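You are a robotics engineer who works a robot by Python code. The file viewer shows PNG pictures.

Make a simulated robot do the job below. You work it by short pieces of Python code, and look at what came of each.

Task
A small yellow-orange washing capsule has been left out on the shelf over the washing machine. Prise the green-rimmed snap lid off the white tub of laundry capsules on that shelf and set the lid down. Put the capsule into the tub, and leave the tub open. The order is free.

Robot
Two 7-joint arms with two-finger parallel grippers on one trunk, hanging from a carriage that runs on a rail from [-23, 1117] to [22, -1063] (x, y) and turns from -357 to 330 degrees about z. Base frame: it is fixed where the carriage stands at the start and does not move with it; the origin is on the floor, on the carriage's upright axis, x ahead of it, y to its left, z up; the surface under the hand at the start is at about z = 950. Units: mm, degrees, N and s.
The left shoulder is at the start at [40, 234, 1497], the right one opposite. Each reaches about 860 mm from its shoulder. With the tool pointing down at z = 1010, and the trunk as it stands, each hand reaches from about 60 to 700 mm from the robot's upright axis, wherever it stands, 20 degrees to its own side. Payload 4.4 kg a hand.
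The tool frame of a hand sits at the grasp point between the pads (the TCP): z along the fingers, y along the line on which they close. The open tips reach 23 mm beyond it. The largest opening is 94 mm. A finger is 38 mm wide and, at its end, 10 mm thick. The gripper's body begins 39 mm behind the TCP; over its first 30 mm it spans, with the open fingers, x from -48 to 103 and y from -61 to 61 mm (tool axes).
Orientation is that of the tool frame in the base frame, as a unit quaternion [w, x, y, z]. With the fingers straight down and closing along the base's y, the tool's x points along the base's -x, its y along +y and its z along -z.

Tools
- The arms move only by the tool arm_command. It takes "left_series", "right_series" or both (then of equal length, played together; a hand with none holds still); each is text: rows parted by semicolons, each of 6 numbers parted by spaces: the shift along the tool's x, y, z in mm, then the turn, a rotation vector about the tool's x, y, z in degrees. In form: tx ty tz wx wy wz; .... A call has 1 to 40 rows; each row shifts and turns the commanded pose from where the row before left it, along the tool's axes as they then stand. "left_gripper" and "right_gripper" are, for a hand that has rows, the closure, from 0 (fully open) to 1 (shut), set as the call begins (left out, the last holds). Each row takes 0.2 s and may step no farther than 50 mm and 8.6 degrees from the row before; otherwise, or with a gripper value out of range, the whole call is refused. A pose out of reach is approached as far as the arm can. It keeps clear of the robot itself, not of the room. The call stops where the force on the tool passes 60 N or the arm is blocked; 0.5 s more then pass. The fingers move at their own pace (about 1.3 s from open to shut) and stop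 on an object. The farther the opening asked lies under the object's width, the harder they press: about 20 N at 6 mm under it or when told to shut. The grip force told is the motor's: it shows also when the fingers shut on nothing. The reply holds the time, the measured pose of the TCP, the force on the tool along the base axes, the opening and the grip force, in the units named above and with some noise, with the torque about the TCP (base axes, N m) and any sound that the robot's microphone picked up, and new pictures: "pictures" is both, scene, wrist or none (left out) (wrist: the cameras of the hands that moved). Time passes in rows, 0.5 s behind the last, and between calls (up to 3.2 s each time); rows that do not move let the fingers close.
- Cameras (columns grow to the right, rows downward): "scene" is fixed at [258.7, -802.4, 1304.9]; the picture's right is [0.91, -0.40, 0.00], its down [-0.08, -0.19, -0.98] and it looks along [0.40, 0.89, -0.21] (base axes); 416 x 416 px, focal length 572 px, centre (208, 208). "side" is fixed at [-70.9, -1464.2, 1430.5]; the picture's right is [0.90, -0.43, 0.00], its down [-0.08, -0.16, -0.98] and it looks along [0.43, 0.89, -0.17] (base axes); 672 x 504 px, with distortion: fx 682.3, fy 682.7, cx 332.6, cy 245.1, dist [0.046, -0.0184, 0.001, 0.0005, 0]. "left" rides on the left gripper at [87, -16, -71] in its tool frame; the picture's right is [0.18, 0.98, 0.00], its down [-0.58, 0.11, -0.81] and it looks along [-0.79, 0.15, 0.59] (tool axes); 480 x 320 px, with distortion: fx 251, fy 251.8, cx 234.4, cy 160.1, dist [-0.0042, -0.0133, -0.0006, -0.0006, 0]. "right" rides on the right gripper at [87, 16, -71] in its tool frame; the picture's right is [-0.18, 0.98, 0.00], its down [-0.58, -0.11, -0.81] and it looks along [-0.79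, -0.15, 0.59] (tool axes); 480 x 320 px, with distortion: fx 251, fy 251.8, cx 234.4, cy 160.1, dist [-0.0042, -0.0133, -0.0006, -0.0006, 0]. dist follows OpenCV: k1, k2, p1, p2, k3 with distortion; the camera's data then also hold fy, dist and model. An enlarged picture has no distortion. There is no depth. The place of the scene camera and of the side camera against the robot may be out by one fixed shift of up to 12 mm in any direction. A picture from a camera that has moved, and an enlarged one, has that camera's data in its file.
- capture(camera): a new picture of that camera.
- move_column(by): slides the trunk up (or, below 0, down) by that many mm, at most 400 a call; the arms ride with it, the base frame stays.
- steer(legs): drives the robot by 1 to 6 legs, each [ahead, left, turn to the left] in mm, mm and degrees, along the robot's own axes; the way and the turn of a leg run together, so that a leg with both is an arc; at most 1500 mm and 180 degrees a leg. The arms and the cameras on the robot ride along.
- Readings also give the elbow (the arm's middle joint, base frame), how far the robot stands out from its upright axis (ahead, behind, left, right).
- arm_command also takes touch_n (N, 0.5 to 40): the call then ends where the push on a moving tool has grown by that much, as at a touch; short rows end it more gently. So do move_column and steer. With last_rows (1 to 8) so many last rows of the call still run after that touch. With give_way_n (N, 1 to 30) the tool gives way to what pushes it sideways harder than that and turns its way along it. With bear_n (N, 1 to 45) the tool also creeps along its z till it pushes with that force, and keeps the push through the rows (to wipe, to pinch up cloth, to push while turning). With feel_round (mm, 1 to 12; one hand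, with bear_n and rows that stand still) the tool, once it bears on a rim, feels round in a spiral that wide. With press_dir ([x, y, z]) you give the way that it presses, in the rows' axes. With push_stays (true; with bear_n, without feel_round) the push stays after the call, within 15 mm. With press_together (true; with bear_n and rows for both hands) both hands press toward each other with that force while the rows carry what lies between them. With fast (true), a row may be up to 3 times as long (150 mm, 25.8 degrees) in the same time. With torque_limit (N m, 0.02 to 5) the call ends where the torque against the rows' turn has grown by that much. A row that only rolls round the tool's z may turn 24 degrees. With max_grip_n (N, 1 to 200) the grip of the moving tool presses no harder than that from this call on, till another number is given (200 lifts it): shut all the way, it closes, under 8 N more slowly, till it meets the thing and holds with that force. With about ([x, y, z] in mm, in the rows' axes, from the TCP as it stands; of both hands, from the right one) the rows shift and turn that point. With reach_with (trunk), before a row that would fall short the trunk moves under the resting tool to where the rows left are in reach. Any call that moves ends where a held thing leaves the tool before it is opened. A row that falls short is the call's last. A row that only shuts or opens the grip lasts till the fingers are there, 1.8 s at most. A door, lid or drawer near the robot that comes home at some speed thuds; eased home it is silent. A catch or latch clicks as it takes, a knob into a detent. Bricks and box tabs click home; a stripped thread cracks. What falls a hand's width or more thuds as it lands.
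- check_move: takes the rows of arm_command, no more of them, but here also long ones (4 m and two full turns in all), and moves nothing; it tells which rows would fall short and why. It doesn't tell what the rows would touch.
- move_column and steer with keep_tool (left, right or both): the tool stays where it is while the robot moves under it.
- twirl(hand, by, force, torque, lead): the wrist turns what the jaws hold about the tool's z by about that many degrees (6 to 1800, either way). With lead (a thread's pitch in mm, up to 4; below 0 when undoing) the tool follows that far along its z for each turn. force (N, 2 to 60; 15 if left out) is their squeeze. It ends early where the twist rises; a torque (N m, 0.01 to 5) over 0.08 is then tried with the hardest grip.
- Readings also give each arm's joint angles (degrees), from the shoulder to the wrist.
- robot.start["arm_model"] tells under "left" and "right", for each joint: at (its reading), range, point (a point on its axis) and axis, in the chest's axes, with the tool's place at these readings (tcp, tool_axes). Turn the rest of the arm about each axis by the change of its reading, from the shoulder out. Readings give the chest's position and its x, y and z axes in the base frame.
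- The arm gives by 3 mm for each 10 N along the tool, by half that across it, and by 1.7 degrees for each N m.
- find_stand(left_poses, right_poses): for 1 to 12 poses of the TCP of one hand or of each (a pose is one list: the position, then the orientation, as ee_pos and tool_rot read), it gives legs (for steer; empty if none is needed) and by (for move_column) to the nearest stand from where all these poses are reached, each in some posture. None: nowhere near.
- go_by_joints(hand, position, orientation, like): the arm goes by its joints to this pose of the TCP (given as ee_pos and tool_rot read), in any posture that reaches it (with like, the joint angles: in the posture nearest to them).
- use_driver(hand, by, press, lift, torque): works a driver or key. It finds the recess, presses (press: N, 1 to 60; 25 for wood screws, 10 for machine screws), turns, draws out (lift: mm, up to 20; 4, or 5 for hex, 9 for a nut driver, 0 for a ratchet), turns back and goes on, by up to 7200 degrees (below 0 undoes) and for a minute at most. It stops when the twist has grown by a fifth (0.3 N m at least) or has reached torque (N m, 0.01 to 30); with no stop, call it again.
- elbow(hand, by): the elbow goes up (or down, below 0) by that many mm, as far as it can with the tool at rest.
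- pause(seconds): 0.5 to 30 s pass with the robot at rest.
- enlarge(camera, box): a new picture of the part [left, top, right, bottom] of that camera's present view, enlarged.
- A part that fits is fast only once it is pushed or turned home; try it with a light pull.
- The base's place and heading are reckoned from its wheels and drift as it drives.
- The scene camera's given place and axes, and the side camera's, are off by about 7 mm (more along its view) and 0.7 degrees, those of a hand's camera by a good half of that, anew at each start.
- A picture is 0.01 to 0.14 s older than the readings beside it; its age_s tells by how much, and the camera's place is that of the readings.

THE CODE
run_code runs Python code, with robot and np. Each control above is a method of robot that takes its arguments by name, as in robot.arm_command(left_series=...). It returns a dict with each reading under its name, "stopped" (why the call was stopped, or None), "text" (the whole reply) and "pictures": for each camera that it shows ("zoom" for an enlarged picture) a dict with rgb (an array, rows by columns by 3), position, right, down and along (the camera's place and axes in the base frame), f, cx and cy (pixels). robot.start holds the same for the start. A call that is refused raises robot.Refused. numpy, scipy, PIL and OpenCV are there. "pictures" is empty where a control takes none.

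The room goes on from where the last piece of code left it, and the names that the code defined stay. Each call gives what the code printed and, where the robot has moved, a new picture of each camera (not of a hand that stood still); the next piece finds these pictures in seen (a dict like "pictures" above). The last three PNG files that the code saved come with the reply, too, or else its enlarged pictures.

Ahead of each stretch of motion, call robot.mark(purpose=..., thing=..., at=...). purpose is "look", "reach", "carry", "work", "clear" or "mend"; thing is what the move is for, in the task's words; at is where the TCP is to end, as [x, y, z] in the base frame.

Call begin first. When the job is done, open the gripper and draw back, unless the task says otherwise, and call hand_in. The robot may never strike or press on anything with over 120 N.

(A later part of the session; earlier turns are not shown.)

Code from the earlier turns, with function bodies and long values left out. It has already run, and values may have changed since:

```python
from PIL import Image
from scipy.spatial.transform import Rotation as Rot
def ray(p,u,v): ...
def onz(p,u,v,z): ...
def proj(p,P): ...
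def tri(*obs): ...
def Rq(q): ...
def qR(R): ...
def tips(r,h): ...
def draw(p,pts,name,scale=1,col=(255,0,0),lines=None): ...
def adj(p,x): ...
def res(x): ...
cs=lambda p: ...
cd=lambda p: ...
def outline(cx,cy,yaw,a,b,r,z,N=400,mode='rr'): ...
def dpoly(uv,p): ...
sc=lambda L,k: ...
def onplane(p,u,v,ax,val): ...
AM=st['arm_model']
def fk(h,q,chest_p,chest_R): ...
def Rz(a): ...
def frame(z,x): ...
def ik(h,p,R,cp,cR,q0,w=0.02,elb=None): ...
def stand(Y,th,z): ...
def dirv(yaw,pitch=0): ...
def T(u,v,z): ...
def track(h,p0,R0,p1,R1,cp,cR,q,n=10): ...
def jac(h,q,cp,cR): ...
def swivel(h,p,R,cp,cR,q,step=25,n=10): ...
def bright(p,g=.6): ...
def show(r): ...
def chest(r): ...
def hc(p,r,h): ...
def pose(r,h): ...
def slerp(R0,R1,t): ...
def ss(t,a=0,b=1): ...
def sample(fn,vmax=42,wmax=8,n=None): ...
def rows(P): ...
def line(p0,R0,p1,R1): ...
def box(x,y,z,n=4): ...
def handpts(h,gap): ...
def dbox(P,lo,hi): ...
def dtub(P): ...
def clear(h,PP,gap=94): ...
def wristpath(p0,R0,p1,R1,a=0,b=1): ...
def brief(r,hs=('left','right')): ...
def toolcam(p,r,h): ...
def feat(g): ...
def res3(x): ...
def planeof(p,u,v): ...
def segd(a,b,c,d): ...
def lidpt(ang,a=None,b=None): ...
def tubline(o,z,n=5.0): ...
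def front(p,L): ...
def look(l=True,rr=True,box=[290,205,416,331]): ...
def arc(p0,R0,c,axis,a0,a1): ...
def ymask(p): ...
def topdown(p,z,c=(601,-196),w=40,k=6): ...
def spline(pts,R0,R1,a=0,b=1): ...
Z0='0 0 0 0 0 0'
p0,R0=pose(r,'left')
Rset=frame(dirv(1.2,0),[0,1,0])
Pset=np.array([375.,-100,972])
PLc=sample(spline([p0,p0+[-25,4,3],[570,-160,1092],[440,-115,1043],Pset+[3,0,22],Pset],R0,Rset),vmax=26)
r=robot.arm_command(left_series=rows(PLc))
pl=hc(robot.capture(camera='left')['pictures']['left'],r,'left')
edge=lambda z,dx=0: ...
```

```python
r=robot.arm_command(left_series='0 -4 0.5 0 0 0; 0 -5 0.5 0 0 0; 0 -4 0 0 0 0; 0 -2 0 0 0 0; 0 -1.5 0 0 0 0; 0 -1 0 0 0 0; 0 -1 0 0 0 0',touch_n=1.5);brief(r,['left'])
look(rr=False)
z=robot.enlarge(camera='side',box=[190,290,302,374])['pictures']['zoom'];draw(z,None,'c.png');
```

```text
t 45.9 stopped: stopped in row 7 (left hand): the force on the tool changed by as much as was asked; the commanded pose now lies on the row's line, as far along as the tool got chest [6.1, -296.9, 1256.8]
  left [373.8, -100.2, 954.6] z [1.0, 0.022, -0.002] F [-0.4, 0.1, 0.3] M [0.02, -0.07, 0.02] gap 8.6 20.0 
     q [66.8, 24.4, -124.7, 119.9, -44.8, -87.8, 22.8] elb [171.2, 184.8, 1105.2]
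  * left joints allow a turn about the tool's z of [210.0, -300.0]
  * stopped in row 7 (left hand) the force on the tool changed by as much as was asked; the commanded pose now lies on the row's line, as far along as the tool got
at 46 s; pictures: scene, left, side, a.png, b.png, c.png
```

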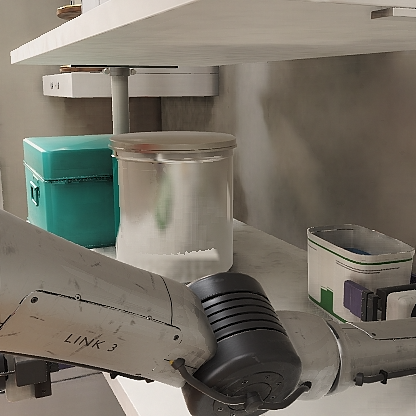

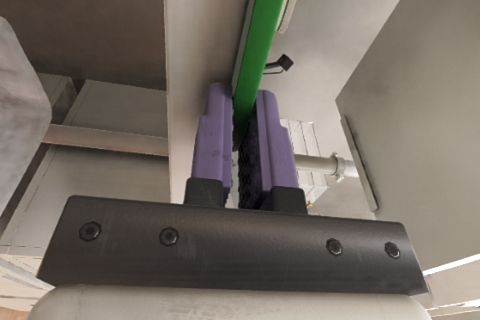

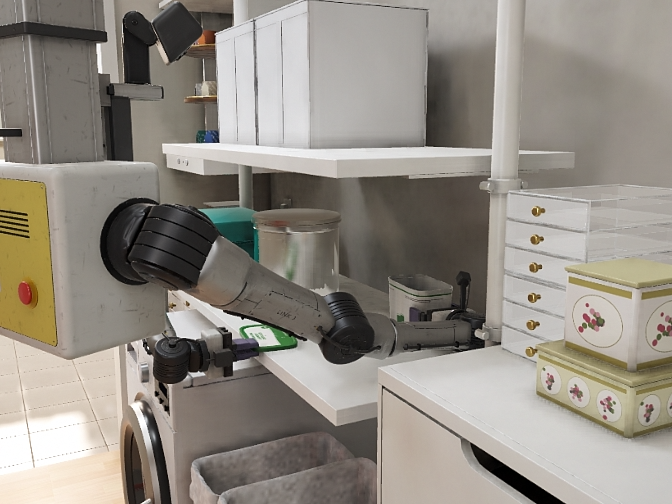

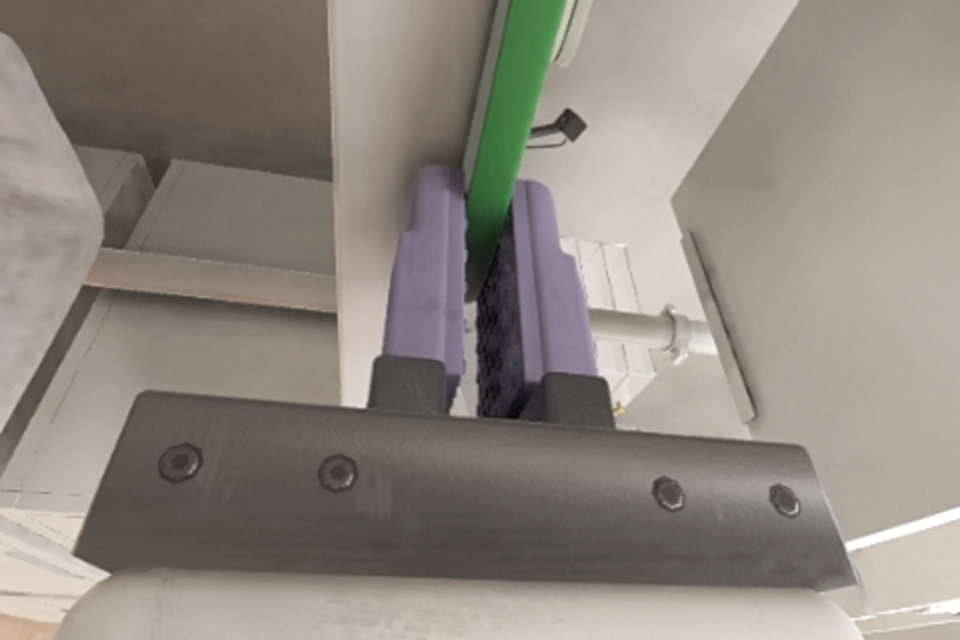

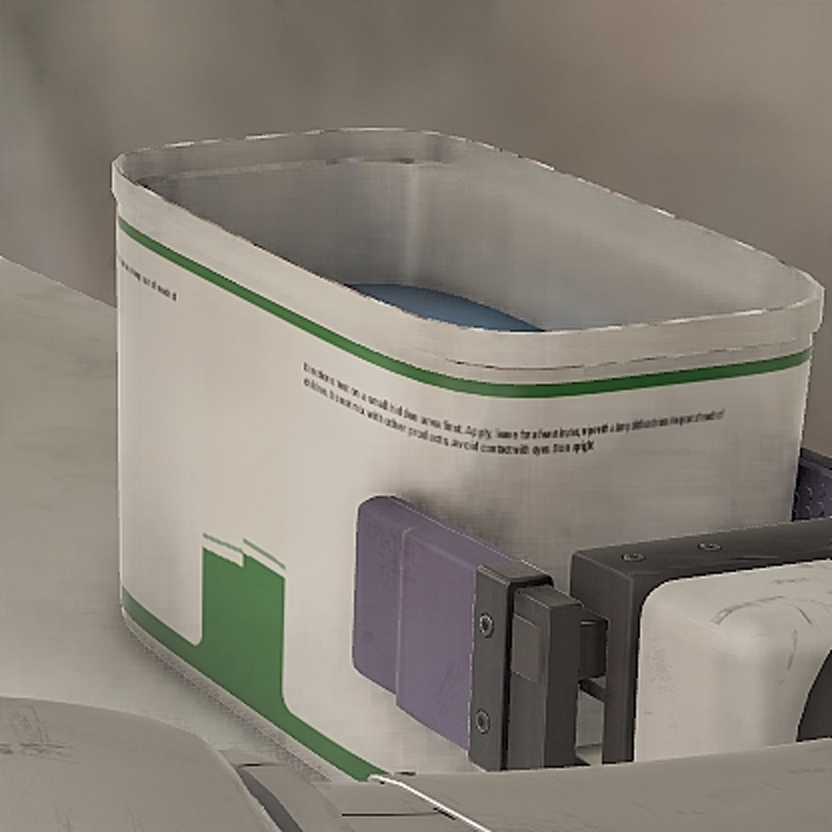

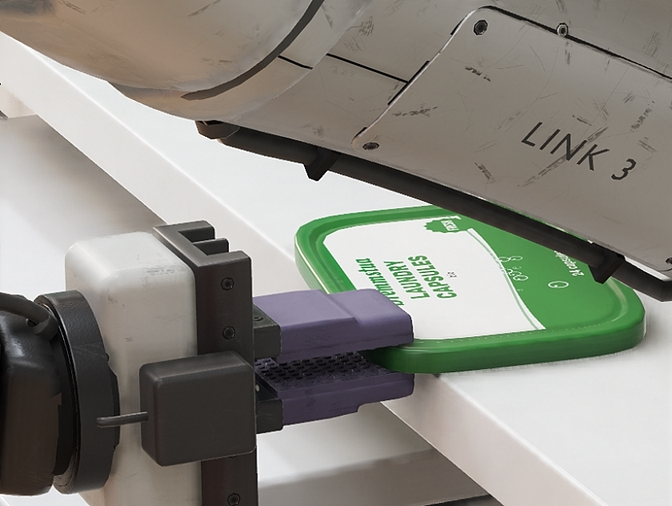

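```python
zs=cs(robot.enlarge(camera='scene',box=[290,205,416,331])['pictures']['zoom'])
draw(bright(zs),None,'a.png',2,lines=[tubline(3,1066),tubline(9,1030),tubline(9,1015)])
cp,cR=chest(r);p1,R1=pose(r,'right');CAP=np.array([600.,-200,959])
def sim(h,PP,q,every=3):
    for i,(p,R) in enumerate(PP):
        q,e,pts=ik(h,p,R,cp,cR,q)
        fa=pts[3]+np.linspace(0,1,20)[:,None]*(pts[5]-pts[3])
        if i%every==0 or i==len(PP)-1: print('  ',p.round(),q.round(),round(e,1),'elb',pts[3].round(),'wr',pts[5].round(),'shelf %.0f cab %.0f'%(dbox(fa,[398,-470,920],[900,900,950]).min(),dbox(fa,[445,-1500,0],[900,-540,1044]).min()))
    return q
Pb=p1-30*R1[:,2]+[0,0,4]
q=sim('right',[(Pb,R1)],np.array(r['right_joint angles']))
for name,Rc,Rt in(('A',frame(dirv(77,78),dirv(77)),frame(dirv(70,58),dirv(70))),('B',frame(dirv(-13,82),dirv(167)),frame(dirv(0,65),dirv(180)))):
    print(name);Pc=CAP+[0,0,65]
    q2=sim('right',sample(spline([Pb,Pb+[-45,-6,35],[660,-225,1045],Pc],R1,Rc,.1,1)),q)
    q2=sim('right',[(CAP+[0,0,18],Rc)],q2)
    q2=sim('right',sample(spline([CAP+[0,0,18],CAP+[15,5,90],[700,-180,1120],T(0,-25,1115),T(0,-15,1050)],Rc,Rt)),q2)
```

```text
[ 785. -244. 1009.] [ 54.   5.  39.  39.  60. -88.  88.] 0.0 elb [ 449. -406. 1056.] wr [ 773. -405. 1014.] shelf 64 cab 134
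A
   [ 785. -244. 1009.] [ 54.   5.  39.  39.  60. -88.  88.] 0.0 elb [ 449. -406. 1056.] wr [ 773. -405. 1014.] shelf 64 cab 134
   [ 742. -250. 1044.] [ 46.  -0.  33.  68.  51. -96. 108.] 0.0 elb [ 409. -381. 1016.] wr [ 727. -405. 1087.] shelf 66 cab 142
   [ 690. -237. 1045.] [  41.   -3.   22.   85.   35. -104.  122.] 0.0 elb [ 383. -372.  994.] wr [ 674. -364. 1144.] shelf 47 cab 169
   [ 639. -217. 1042.] [  39.   -2.    7.   93.   22. -115.  134.] 0.0 elb [ 374. -372.  986.] wr [ 626. -298. 1182.] shelf 43 cab 181
   [ 600. -200. 1024.] [  43.   15.  -24.   94.   39. -115.  162.] 0.0 elb [ 424. -454. 1010.] wr [ 592. -233. 1182.] shelf 60 cab 89
   [ 600. -200.  977.] [  39.   16.  -26.   92.   37. -109.  160.] 0.0 elb [ 409. -464.  993.] wr [ 592. -233. 1135.] shelf 43 cab 84
   [ 600. -200.  977.] [  39.   16.  -26.   92.   37. -109.  160.] 0.0 elb [ 409. -464.  993.] wr [ 592. -233. 1135.] shelf 43 cab 84
   [ 627. -193. 1070.] [  48.   14.  -21.   91.   41. -114.  162.] 0.0 elb [ 440. -442. 1033.] wr [ 613. -240. 1224.] shelf 83 cab 98
   [ 724. -175. 1120.] [  62.   13.  -19.   68.   41. -103.  153.] 0.0 elb [ 478. -412. 1107.] wr [ 704. -238. 1268.] shelf 157 cab 143
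   [ 793. -150. 1070.] [ 67.   9. -18.  42.  40. -82. 142.] 0.0 elb [ 483. -383. 1141.] wr [ 764. -229. 1208.] shelf 191 cab 184
   [ 793. -149. 1050.] [ 66.   9. -18.  41.  40. -80. 141.] 0.0 elb [ 480. -383. 1132.] wr [ 763. -229. 1187.] shelf 182 cab 180
B
   [ 785. -244. 1009.] [ 54.   5.  39.  39.  60. -88.  88.] 0.0 elb [ 449. -406. 1056.] wr [ 773. -405. 1014.] shelf 64 cab 134
   [ 751. -250. 1041.] [ 50.   3.  32.  56.  57. -98.  93.] 0.0 elb [ 433. -398. 1037.] wr [ 757. -408. 1075.] shelf 87 cab 136
   [ 718. -246. 1045.] [  48.    5.   21.   65.   51. -107.   87.] 0.0 elb [ 431. -405. 1032.] wr [ 744. -386. 1124.] shelf 82 cab 136
   [ 682. -234. 1045.] [  47.    6.    9.   74.   45. -114.   82.] 0.0 elb [ 425. -409. 1024.] wr [ 712. -339. 1165.] shelf 74 cab 132
   [ 648. -221. 1044.] [  46.   14.  -12.   83.   46. -115.   82.] 0.0 elb [ 435. -443. 1026.] wr [ 667. -282. 1192.] shelf 76 cab 97
   [ 616. -207. 1032.] [  50.   20.  -33.   89.   45. -115.   81.] 0.0 elb [ 452. -468. 1045.] wr [ 610. -223. 1193.] shelf 95 cab 72
   [ 600. -200. 1024.] [  53.   22.  -44.   92.   44. -115.   81.] 0.0 elb [ 462. -474. 1059.] wr [ 578. -195. 1184.] shelf 109 cab 68
   [ 600. -200.  977.] [  49.   22.  -45.   90.   41. -110.   80.] 0.0 elb [ 450. -480. 1041.] wr [ 578. -195. 1137.] shelf 92 cab 60
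   [ 600. -200.  977.] [  49.   22.  -45.   90.   41. -110.   80.] 0.0 elb [ 450. -480. 1041.] wr [ 578. -195. 1137.] shelf 92 cab 60
   [ 627. -193. 1070.] [  59.   22.  -45.   89.   43. -115.   76.] 0.0 elb [ 479. -463. 1091.] wr [ 591. -188. 1227.] shelf 141 cab 90
   [ 724. -175. 1120.] [  71.   18.  -48.   67.   40. -105.   60.] 0.0 elb [ 499. -425. 1160.] wr [ 674. -172. 1274.] shelf 210 cab 164
   [ 793. -150. 1070.] [ 75.  10. -52.  41.  35. -84.  48.] 0.0 elb [ 490. -374. 1178.] wr [ 726. -150. 1217.] shelf 228 cab 213
   [ 793. -149. 1050.] [ 73.  10. -52.  41.  34. -81.  48.] 0.0 elb [ 488. -373. 1168.] wr [ 724. -149. 1197.] shelf 218 cab 208
at 46 s; pictures: a.png
```

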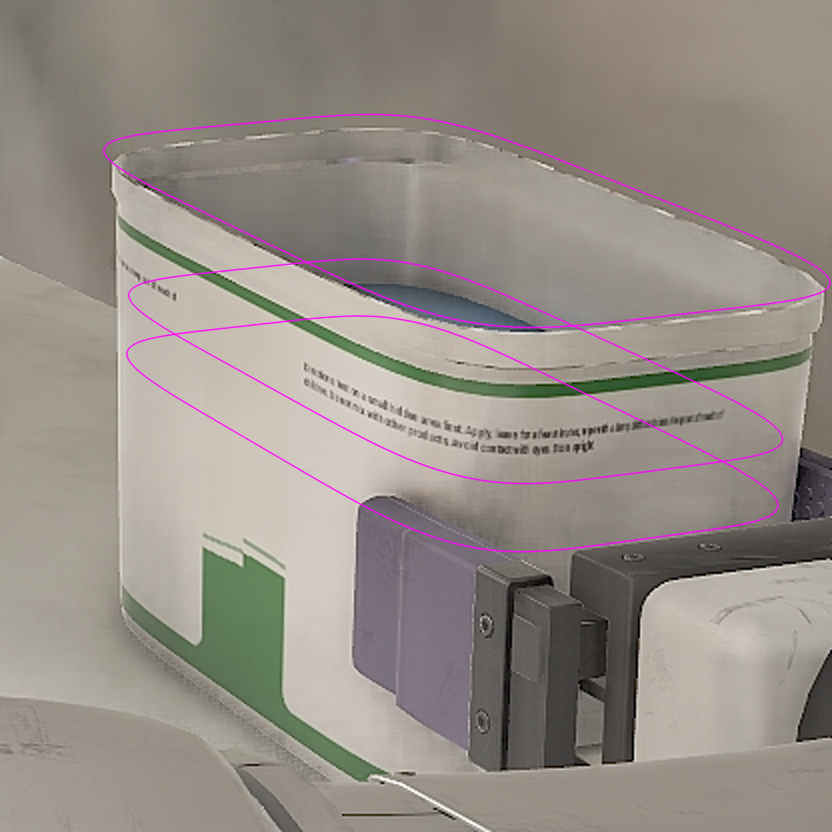

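```python
cp=chest(r)[0]+[0,0,80];Pb2=Pb+[0,0,80]
Rc,Rt=frame(dirv(-13,80),dirv(167)),frame(dirv(0,61),dirv(180));Pc=CAP+[0,0,17]-50*Rc[:,2]
PRc=sample(spline([Pb2,Pb2+[-55,-2,0],[655,-222,1068],Pc],R1,Rc,0,1))
q2=sim('right',PRc,q);clear('right',PRc[::2])
q2=sim('right',[(CAP+[0,0,18],Rc)],q2)
PRt=sample(spline([CAP+[0,0,18],CAP+[12,4,85],[690,-182,1112],T(-20,-25,1106),T(-8,-20,1060)],Rc,Rt));q2=sim('right',PRt,q2);clear('right',PRt,37)
```

```text
[ 785. -244. 1089.] [ 54.   5.  39.  39.  60. -88.  88.] 0.0 elb [ 449. -406. 1136.] wr [ 773. -405. 1094.] shelf 144 cab 144
   [ 751. -246. 1089.] [ 50.   4.  31.  52.  55. -97.  86.] 0.0 elb [ 434. -404. 1116.] wr [ 761. -402. 1131.] shelf 166 cab 155
   [ 711. -243. 1087.] [  46.    5.   20.   64.   49. -105.   83.] 0.0 elb [ 420. -407. 1098.] wr [ 737. -378. 1173.] shelf 148 cab 146
   [ 674. -229. 1076.] [  42.    6.    8.   74.   42. -110.   78.] 0.0 elb [ 407. -412. 1082.] wr [ 700. -330. 1200.] shelf 132 cab 139
   [ 639. -216. 1060.] [  39.    7.   -6.   82.   34. -113.   73.] 0.0 elb [ 397. -422. 1070.] wr [ 653. -274. 1211.] shelf 120 cab 130
   [ 607. -204. 1038.] [  38.   10.  -21.   88.   24. -114.   68.] 0.0 elb [ 391. -433. 1061.] wr [ 595. -218. 1199.] shelf 111 cab 121
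   [ 592. -198. 1025.] [  37.   11.  -29.   90.   18. -114.   66.] 0.0 elb [ 390. -438. 1059.] wr [ 564. -192. 1185.] shelf 109 cab 117
[ 785. -244. 1089.] shelf 92 upper 140 tub 5 pole 57 cab 98 tin 308 caps 149
[ 764. -245. 1089.] shelf 97 upper 125 tub 5 pole 48 cab 99 tin 308 caps 131
[ 737. -246. 1089.] shelf 101 upper 110 tub 7 pole 46 cab 113 tin 311 caps 112
[ 711. -243. 1087.] shelf 93 upper 97 tub 7 pole 54 cab 144 tin 294 caps 99
[ 686. -235. 1080.] shelf 84 upper 76 tub 3 pole 77 cab 185 tin 269 caps 86
[ 662. -224. 1071.] shelf 75 upper 66 tub 26 pole 112 cab 224 tin 248 caps 73
[ 639. -216. 1060.] shelf 69 upper 68 tub 51 pole 154 cab 251 tin 234 caps 63
[ 617. -208. 1046.] shelf 63 upper 83 tub 78 pole 204 cab 267 tin 224 caps 54
[ 597. -200. 1030.] shelf 52 upper 101 tub 99 pole 246 cab 280 tin 217 caps 44
   [ 600. -200.  977.] [  35.   11.  -30.   85.   17. -106.   65.] 0.0 elb [ 380. -444. 1050.] wr [ 573. -194. 1137.] shelf 101 cab 116
   [ 600. -200.  977.] [  35.   11.  -30.   85.   17. -106.   65.] 0.0 elb [ 380. -444. 1050.] wr [ 573. -194. 1137.] shelf 101 cab 116
   [ 626. -193. 1069.] [  43.   12.  -30.   89.   18. -112.   61.] 0.0 elb [ 417. -433. 1086.] wr [ 582. -188. 1225.] shelf 136 cab 118
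   [ 726. -172. 1111.] [ 57.  11. -32.  67.  17. -99.  51.] 0.0 elb [ 459. -401. 1155.] wr [ 663. -169. 1260.] shelf 205 cab 178
   [ 784. -153. 1060.] [ 61.   7. -35.  45.  14. -78.  45.] 0.0 elb [ 461. -369. 1180.] wr [ 706. -153. 1202.] shelf 230 cab 218
[ 600. -200.  977.] shelf 1 upper 155 tub 98 pole 250 cab 289 tin 225 caps -5
[ 601. -199.  996.] shelf 20 upper 135 tub 95 pole 251 cab 290 tin 224 caps -0
[ 609. -197. 1035.] shelf 58 upper 97 tub 95 pole 252 cab 295 tin 222 caps 31
[ 626. -193. 1069.] shelf 92 upper 63 tub 85 pole 252 cab 305 tin 218 caps 63
[ 654. -189. 1097.] shelf 119 upper 36 tub 59 pole 252 cab 317 tin 211 caps 96
[ 688. -182. 1112.] shelf 133 upper 22 tub 38 pole 257 cab 328 tin 205 caps 125
[ 726. -172. 1111.] shelf 132 upper 24 tub 22 pole 269 cab 336 tin 198 caps 147
[ 763. -160. 1108.] shelf 129 upper 29 tub 13 pole 283 cab 345 tin 193 caps 149
[ 783. -154. 1079.] shelf 100 upper 60 tub 0 pole 288 cab 344 tin 191 caps 124
[ 784. -153. 1060.] shelf 81 upper 81 tub 0 pole 288 cab 342 tin 192 caps 107
at 46 s; pictures: none, as the robot has not moved
```

```python
robot.mark(purpose='clear',thing='green-rimmed snap lid and the white tub',at=[332,-101,955])
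r=robot.arm_command(left_series='; '.join([Z0]*3+['0 0 -7 0 0 0','0 0 -14 0 0 0','0 0 -14 0 0 0','0 0 -7 0 0 0']),
  right_series='; '.join([Z0]*3+['0 0 -5 0 0 0','0 0 -11 0 0 0','0 0 -12 0 0 0','0 0 -7 0 0 0']),left_gripper=0.65,right_gripper=0.0);brief(r)
look(l=False)
z=robot.enlarge(camera='side',box=[190,290,302,374])['pictures']['zoom'];draw(z,None,'c.png');
```

```text
t 48.2 stopped: None chest [7.8, -296.7, 1256.1]
  left [330.4, -101.6, 955.6] z [1.0, 0.022, -0.002] F [0.0, -1.1, -0.6] M [0.0, 0.02, 0.0] gap 33.0 0.1 
     q [61.9, 28.1, -124.0, 125.4, -50.4, -89.8, 18.0] elb [141.6, 196.3, 1079.3]
  right [784.5, -248.6, 1005.1] z [0.074, 0.997, -0.03] F [0.0, 0.4, -0.5] M [0.04, 0.01, 0.0] gap 93.9 0.0 
     q [53.3, 5.5, 39.4, 39.0, 60.6, -88.5, 87.5] elb [446.8, -406.1, 1054.0]
  * left joints allow a turn about the tool's z of [210.0, -310.0]
  * right joints allow a turn about the tool's z of [90.0, -260.0]
at 48 s; pictures: scene, right, left, side, a.png, b.png, c.png
```

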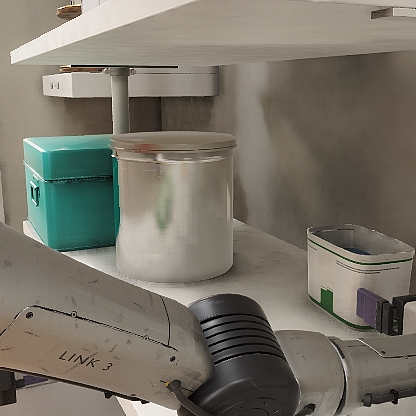

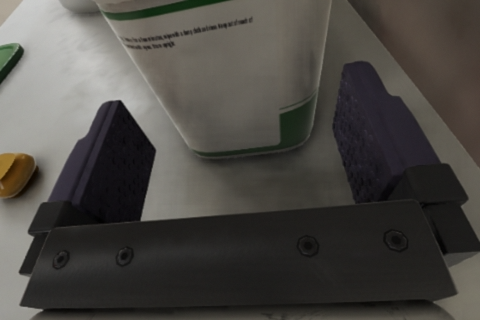

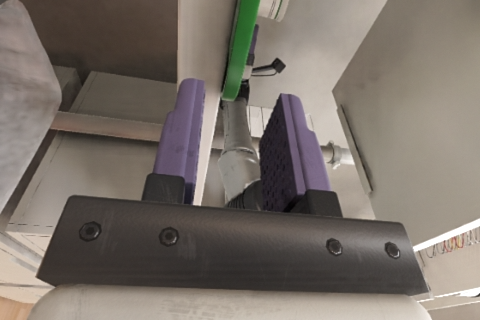

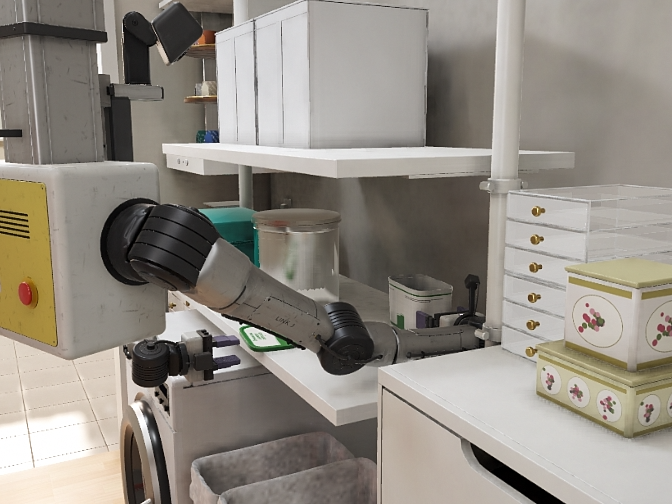

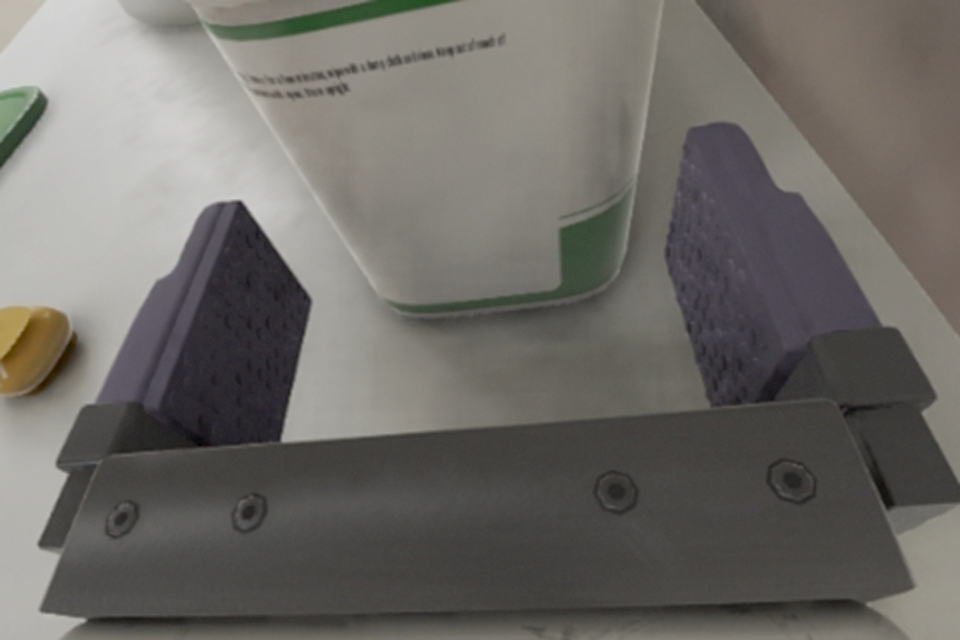

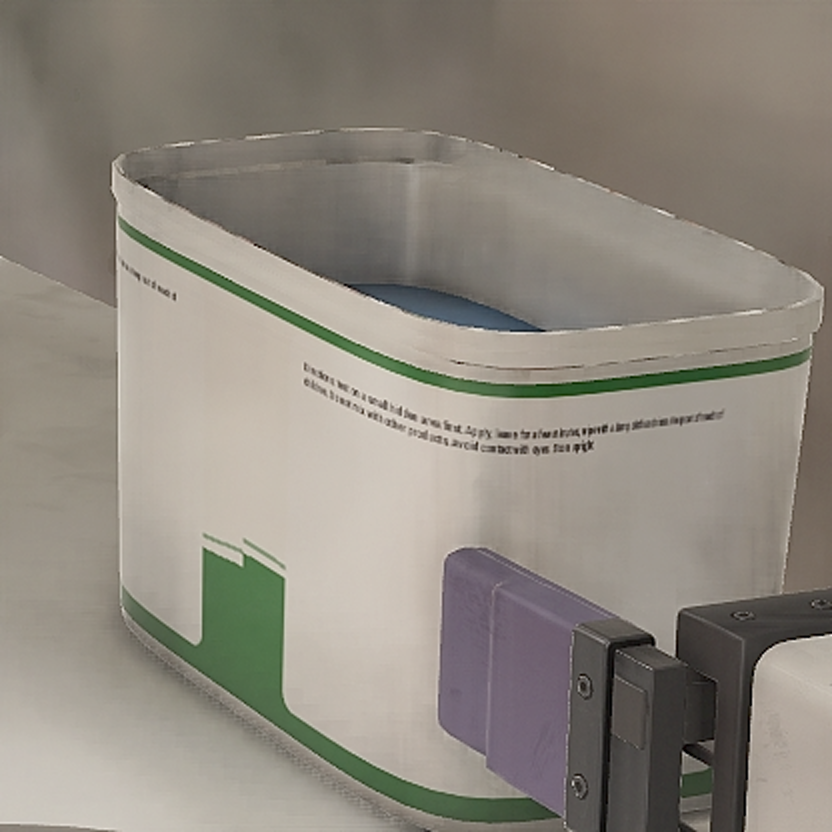

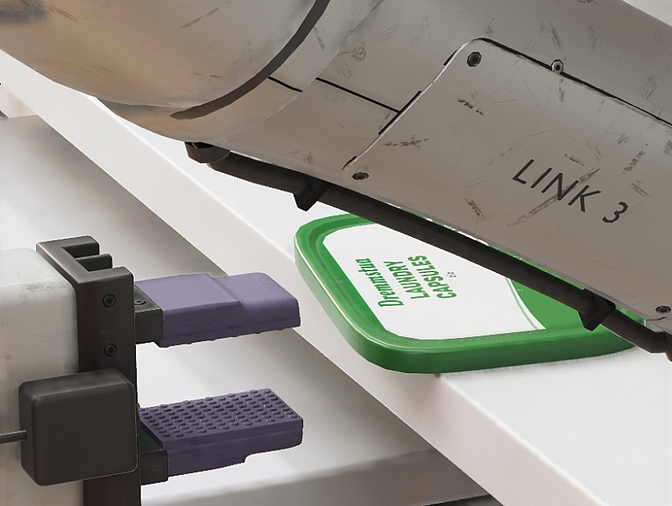

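```python
robot.mark(purpose='reach',thing='yellow-orange washing capsule',at=(CAP+[0,0,18]).tolist())
r=robot.move_column(by=80);brief(r,['right'])
p1,R1=pose(r,'right');cp,cR=chest(r)
Pc=CAP+[-3,0,17]-42*Rc[:,2]
PRc=sample(spline([p1,p1+[-55,-3,5],[675,-243,1080],[625,-214,1050],Pc],R1,Rc,0,1))
clear('right',PRc[::2],60);ck=robot.check_move(right_series=rows(PRc));print(ck['text'])
if r['stopped'] is None and 'every row' in ck['text']:
    r=robot.arm_command(right_series=rows(PRc),right_gripper=0.38);brief(r,['right'])
    p=hc(robot.capture(camera='right')['pictures']['right'],r,'right')
    draw(bright(p),[CAP,CAP+[0,0,9]],'a.png',2)
    Image.fromarray(np.hstack([topdown(bright(p),958.5,CAP[:2]),topdown(bright(p),967.5,CAP[:2])])).save('b.png')
```

```text
t 49.7 stopped: None chest [6.5, -297.3, 1337.1]
  right [784.5, -248.1, 1084.8] z [0.074, 0.997, -0.032] F [0.5, 0.1, -0.7] M [-0.02, -0.02, -0.05] gap 93.9 0.1 
     q [53.4, 5.6, 39.2, 38.7, 60.8, -88.4, 87.3] elb [448.3, -407.6, 1133.9]
[ 784. -248. 1085.] shelf 88 upper 144 tub 2 pole 52 cab 93 tin 317 caps 160
[ 763. -250. 1088.] shelf 96 upper 126 tub 5 pole 43 cab 94 tin 315 caps 144
[ 735. -251. 1090.] shelf 106 upper 109 tub 8 pole 40 cab 110 tin 315 caps 125
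[ 707. -249. 1088.] shelf 99 upper 96 tub 8 pole 47 cab 141 tin 300 caps 109
[ 679. -244. 1081.] shelf 90 upper 75 tub 27 pole 67 cab 179 tin 283 caps 94
[ 656. -234. 1072.] shelf 81 upper 66 tub 46 pole 103 cab 216 tin 267 caps 79
[ 635. -220. 1057.] shelf 71 upper 71 tub 61 pole 152 cab 247 tin 250 caps 59
[ 614. -209. 1041.] shelf 61 upper 88 tub 79 pole 205 cab 269 tin 237 caps 44
[ 595. -200. 1022.] shelf 46 upper 108 tub 99 pole 250 cab 286 tin 226 caps 28
every row is in reach
t 53.5 stopped: None chest [6.6, -297.3, 1336.7]
  right [590.0, -198.2, 1018.4] z [0.174, -0.04, -0.984] F [0.1, -0.3, 0.4] M [0.03, 0.0, -0.01] gap 58.3 0.1 
     q [42.4, 18.8, -41.2, 90.0, 31.2, -108.4, 76.7] elb [421.2, -470.3, 1087.6]
  * right joints allow a turn about the tool's z of [140.0, -270.0]
at 54 s; pictures: scene, right, left, side, a.png, b.png
```

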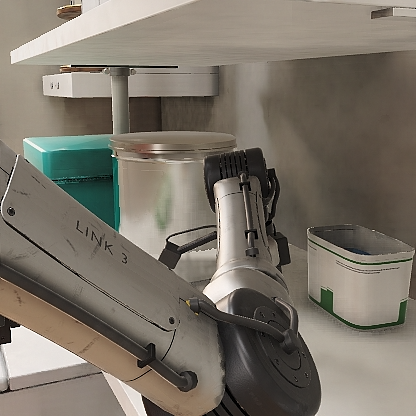

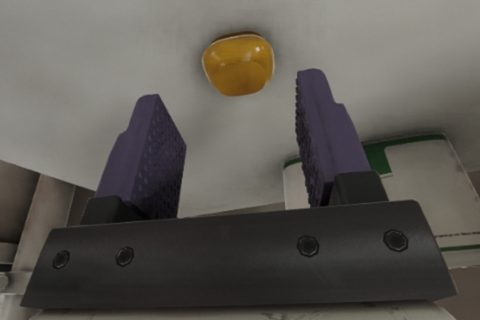

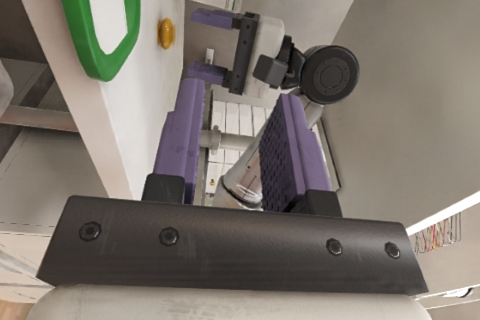

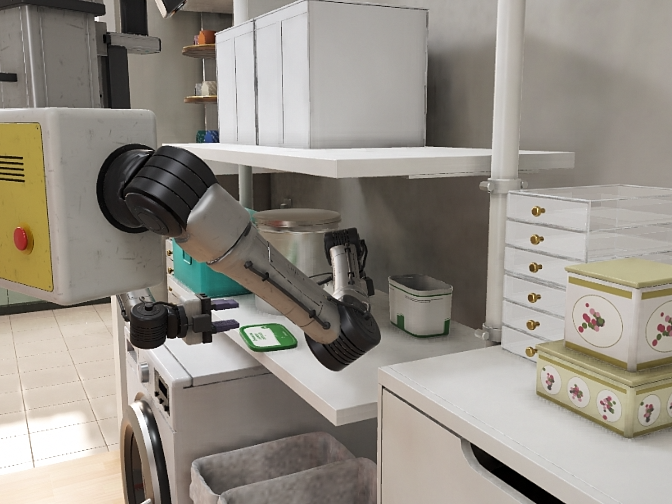

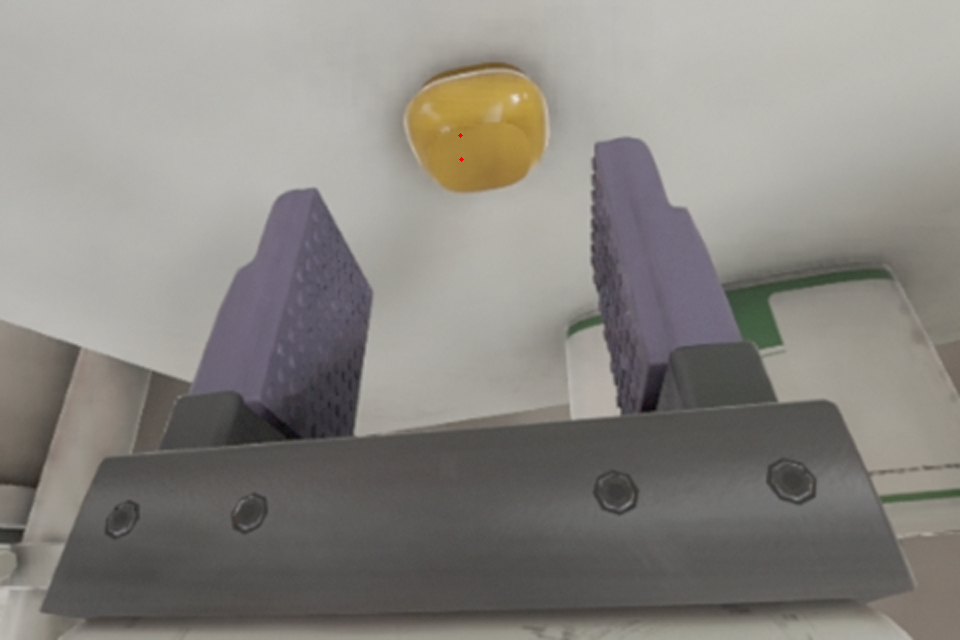

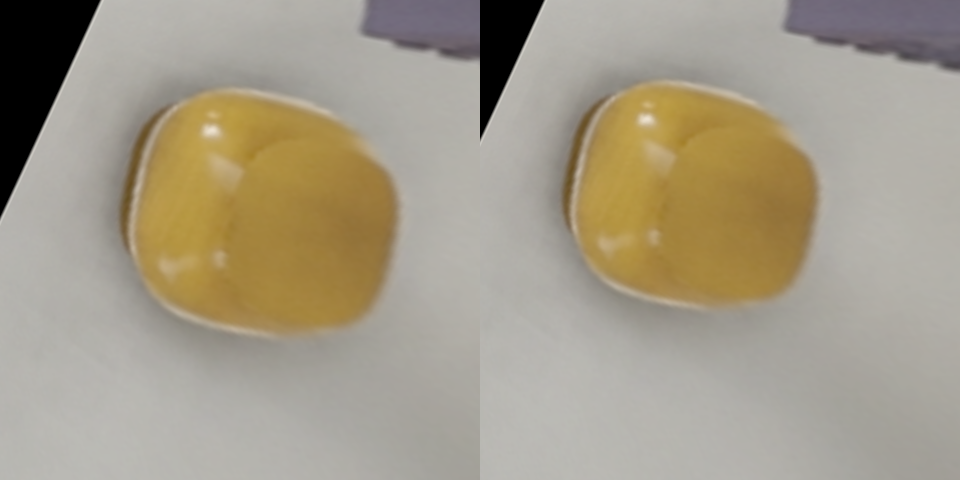

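```python
CAP=np.array([602.3,-195.6,958.5]);Pgc=CAP+3*Rc[:,2]-23*Rc[:,2];print(Pgc)
def elbowpts(h,q,cp,cR):
    m=AM[h];R=np.eye(3)
    for i in range(3):
        a=np.array(m['axis'][i]);R=R@Rot.from_rotvec(a/np.linalg.norm(a)*np.radians(q[i]-m['at'][i])).as_matrix()
    a=cR@R@np.array(m['axis'][3]);c=fk(h,q,cp,cR)[2][3];F=frame(a,[1,0,0]);t=np.linspace(0,2*np.pi,60)
    return np.vstack([c+np.stack([57*np.cos(t),57*np.sin(t),0*t+s],1)@F.T for s in(-55,0,55)])
cp,cR=chest(r);q=np.array(r['right_joint angles']);p1,R1=pose(r,'right')
for P,R in((p1,R1),(Pgc,Rc)):
    q,e,pts=ik('right',P,R,cp,cR,q);E=elbowpts('right',q,cp,cR)
    print(pts[3],'cab',dbox(E,[450,-1500,0],[900,-537,1044]).min(),'shelf',dbox(E,[398,-470,920],[900,900,950]).min())
clear('right',[(Pgc,Rc)],58)
```

```text
[ 598.92 -194.82  978.2 ]
[ 421.66 -472.44 1085.38] cab 31.929699053261583 shelf 56.53987442083917
[ 414.86 -469.43 1078.29] cab 26.315930178622512 shelf 49.54316634356326
[ 599. -195.  978.] shelf 2 upper 154 tub 98 pole 256 cab 294 tin 220 caps 9
at 54 s; pictures: none, as the robot has not moved
```

```python
robot.mark(purpose='reach',thing='yellow-orange washing capsule',at=Pgc.round().tolist())
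r=robot.arm_command(right_series=rows(sample(line(p1,R1,Pgc,Rc),vmax=14)));brief(r,['right'])
if r['stopped'] is None:
    r=robot.arm_command(right_series=Z0,right_gripper=1.0,max_grip_n=6);brief(r,['right'])
look()
```

```text
t 54.8 stopped: None chest [6.7, -297.2, 1336.7]
  right [597.5, -194.8, 976.2] z [0.17, -0.037, -0.985] F [0.6, -1.2, 0.5] M [-0.01, 0.03, 0.0] gap 58.3 0.0 
     q [40.9, 18.0, -42.3, 84.3, 29.4, -102.2, 74.6] elb [415.3, -468.6, 1074.8]
  * right joints allow a turn about the tool's z of [130.0, -270.0]
t 56.7 stopped: None chest [6.7, -297.2, 1336.7]
  right [600.7, -194.9, 976.8] z [0.17, -0.037, -0.985] F [-0.3, 0.4, 0.4] M [0.0, 0.01, -0.02] gap 38.8 4.2 
     q [40.9, 18.0, -42.2, 84.2, 29.4, -102.1, 74.5] elb [415.3, -468.6, 1074.8]
  * left_mean force [0.04, 0.17, 0.07]
  * right_mean force [-0.03, 0.01, -0.11]
  * right joints allow a turn about the tool's z of [130.0, -270.0]
at 57 s; pictures: scene, right, side, a.png, b.png
```

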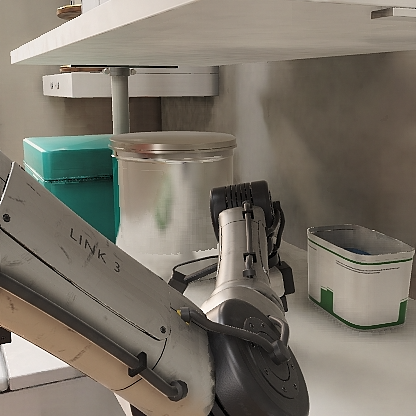

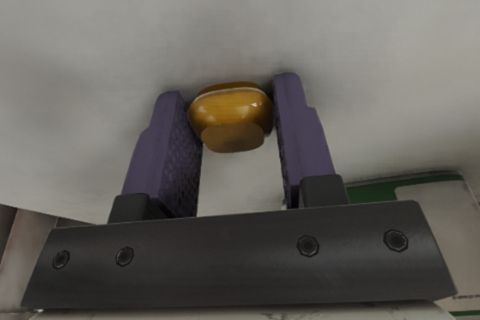

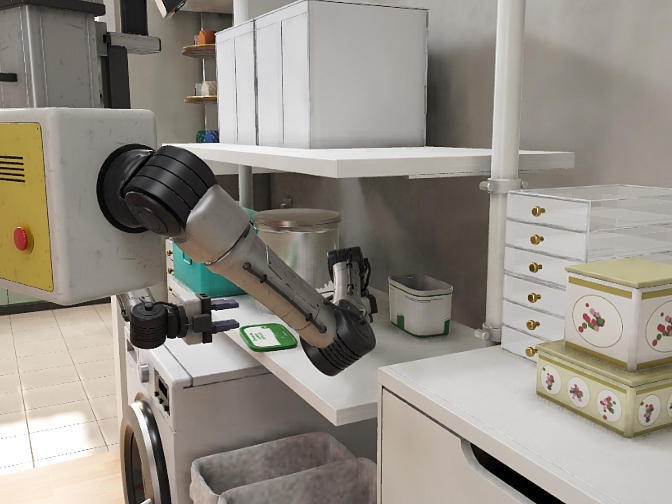

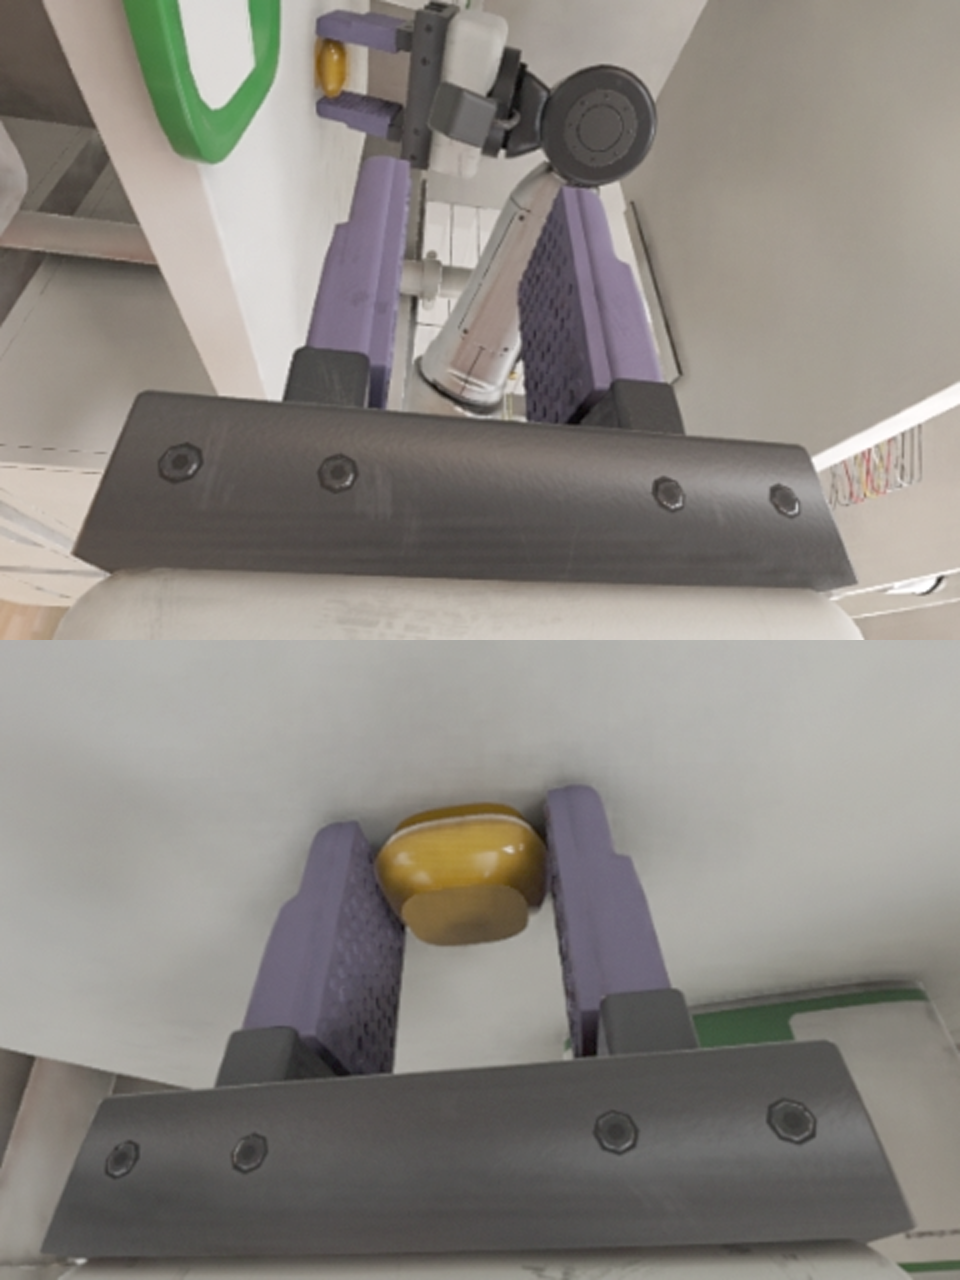

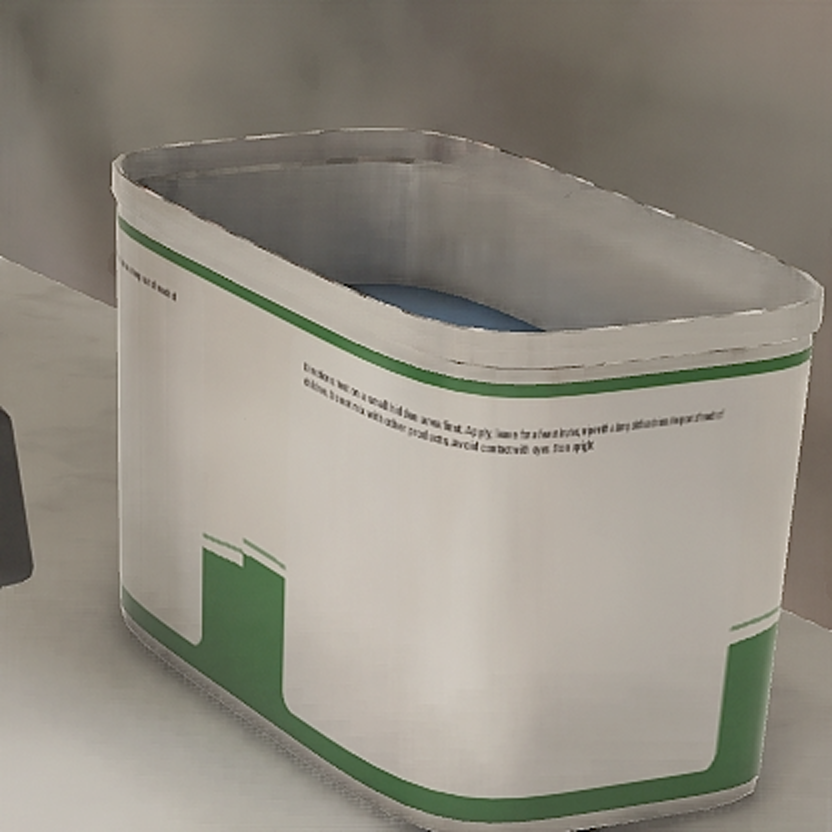

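```python
p1,R1=pose(r,'right');cp,cR=chest(r);Rt=frame(dirv(-3,64),dirv(177));Pt=T(-10,-14,1104)
PRt=sample(spline([p1,p1+[6,2,55],[650,-186,1094],[720,-170,1119],T(-25,-17,1115),Pt],R1,Rt),vmax=30)
q2=sim('right',PRt+[(T(-6,-14,1058),Rt)],np.array(r['right_joint angles']));clear('right',PRt[3:],39)
ck=robot.check_move(right_series=rows(PRt+[(T(-6,-14,1058),Rt)]));print(ck['text'])
if 'every row' in ck['text']:
    robot.mark(purpose='carry',thing='yellow-orange washing capsule',at=T(-6,-14,1058).round().tolist())
    r=robot.arm_command(right_series=rows(PRt));brief(r,['right'])
    p=hc(robot.capture(camera='right')['pictures']['right'],r,'right');PR6=p
    draw(bright(p),None,'a.png',2.5,lines=[front(p,L) for L in(tubline(4,1064),tubline(7,1025))])
    z=robot.enlarge(camera='scene',box=[270,150,416,296])['pictures']['zoom'];draw(bright(z,.7),None,'b.png',2)
```

```text
[ 601. -195.  977.] [  41.   18.  -42.   84.   29. -102.   75.] 0.0 elb [ 414. -469. 1078.] wr [ 573. -189. 1136.] shelf 128 cab 84
   [ 611. -192. 1046.] [  46.   19.  -42.   89.   30. -108.   73.] 0.0 elb [ 436. -465. 1102.] wr [ 572. -186. 1203.] shelf 152 cab 95
   [ 669. -182. 1105.] [  55.   18.  -43.   81.   30. -106.   66.] 0.0 elb [ 465. -445. 1149.] wr [ 616. -177. 1258.] shelf 199 cab 141
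   [ 746. -157. 1118.] [ 65.  13. -45.  59.  27. -93.  56.] 0.0 elb [ 480. -401. 1198.] wr [ 682. -153. 1266.] shelf 248 cab 207
   [ 787. -147. 1058.] [ 67.   7. -47.  37.  25. -76.  50.] 0.0 elb [ 471. -361. 1209.] wr [ 716. -144. 1204.] shelf 254 cab 244
[ 611. -192. 1046.] shelf 69 upper 86 tub 97 pole 256 cab 301 tin 217 caps 41
[ 626. -190. 1070.] shelf 93 upper 62 tub 85 pole 255 cab 308 tin 214 caps 64
[ 645. -187. 1090.] shelf 112 upper 42 tub 66 pole 255 cab 317 tin 209 caps 87
[ 669. -182. 1105.] shelf 127 upper 28 tub 47 pole 257 cab 326 tin 204 caps 109
[ 694. -177. 1115.] shelf 136 upper 19 tub 37 pole 262 cab 335 tin 199 caps 130
[ 721. -170. 1119.] shelf 140 upper 16 tub 31 pole 271 cab 342 tin 194 caps 150
[ 746. -157. 1118.] shelf 139 upper 18 tub 23 pole 286 cab 352 tin 185 caps 160
[ 772. -148. 1113.] shelf 134 upper 24 tub 18 pole 297 cab 359 tin 179 caps 159
[ 783. -147. 1104.] shelf 125 upper 34 tub 9 pole 298 cab 357 tin 180 caps 153
every row is in reach
t 59.4 stopped: None chest [6.7, -297.1, 1337.1]
  right [783.5, -146.2, 1104.5] z [0.432, -0.026, -0.901] F [-0.5, -0.1, -0.4] M [-0.02, 0.0, -0.03] gap 38.8 4.1 
     q [68.5, 8.4, -45.2, 43.5, 25.0, -82.9, 50.6] elb [476.8, -370.5, 1221.4]
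  * right joints allow a turn about the tool's z of [140.0, -230.0]
at 59 s; pictures: scene, right, side, a.png, b.png
```

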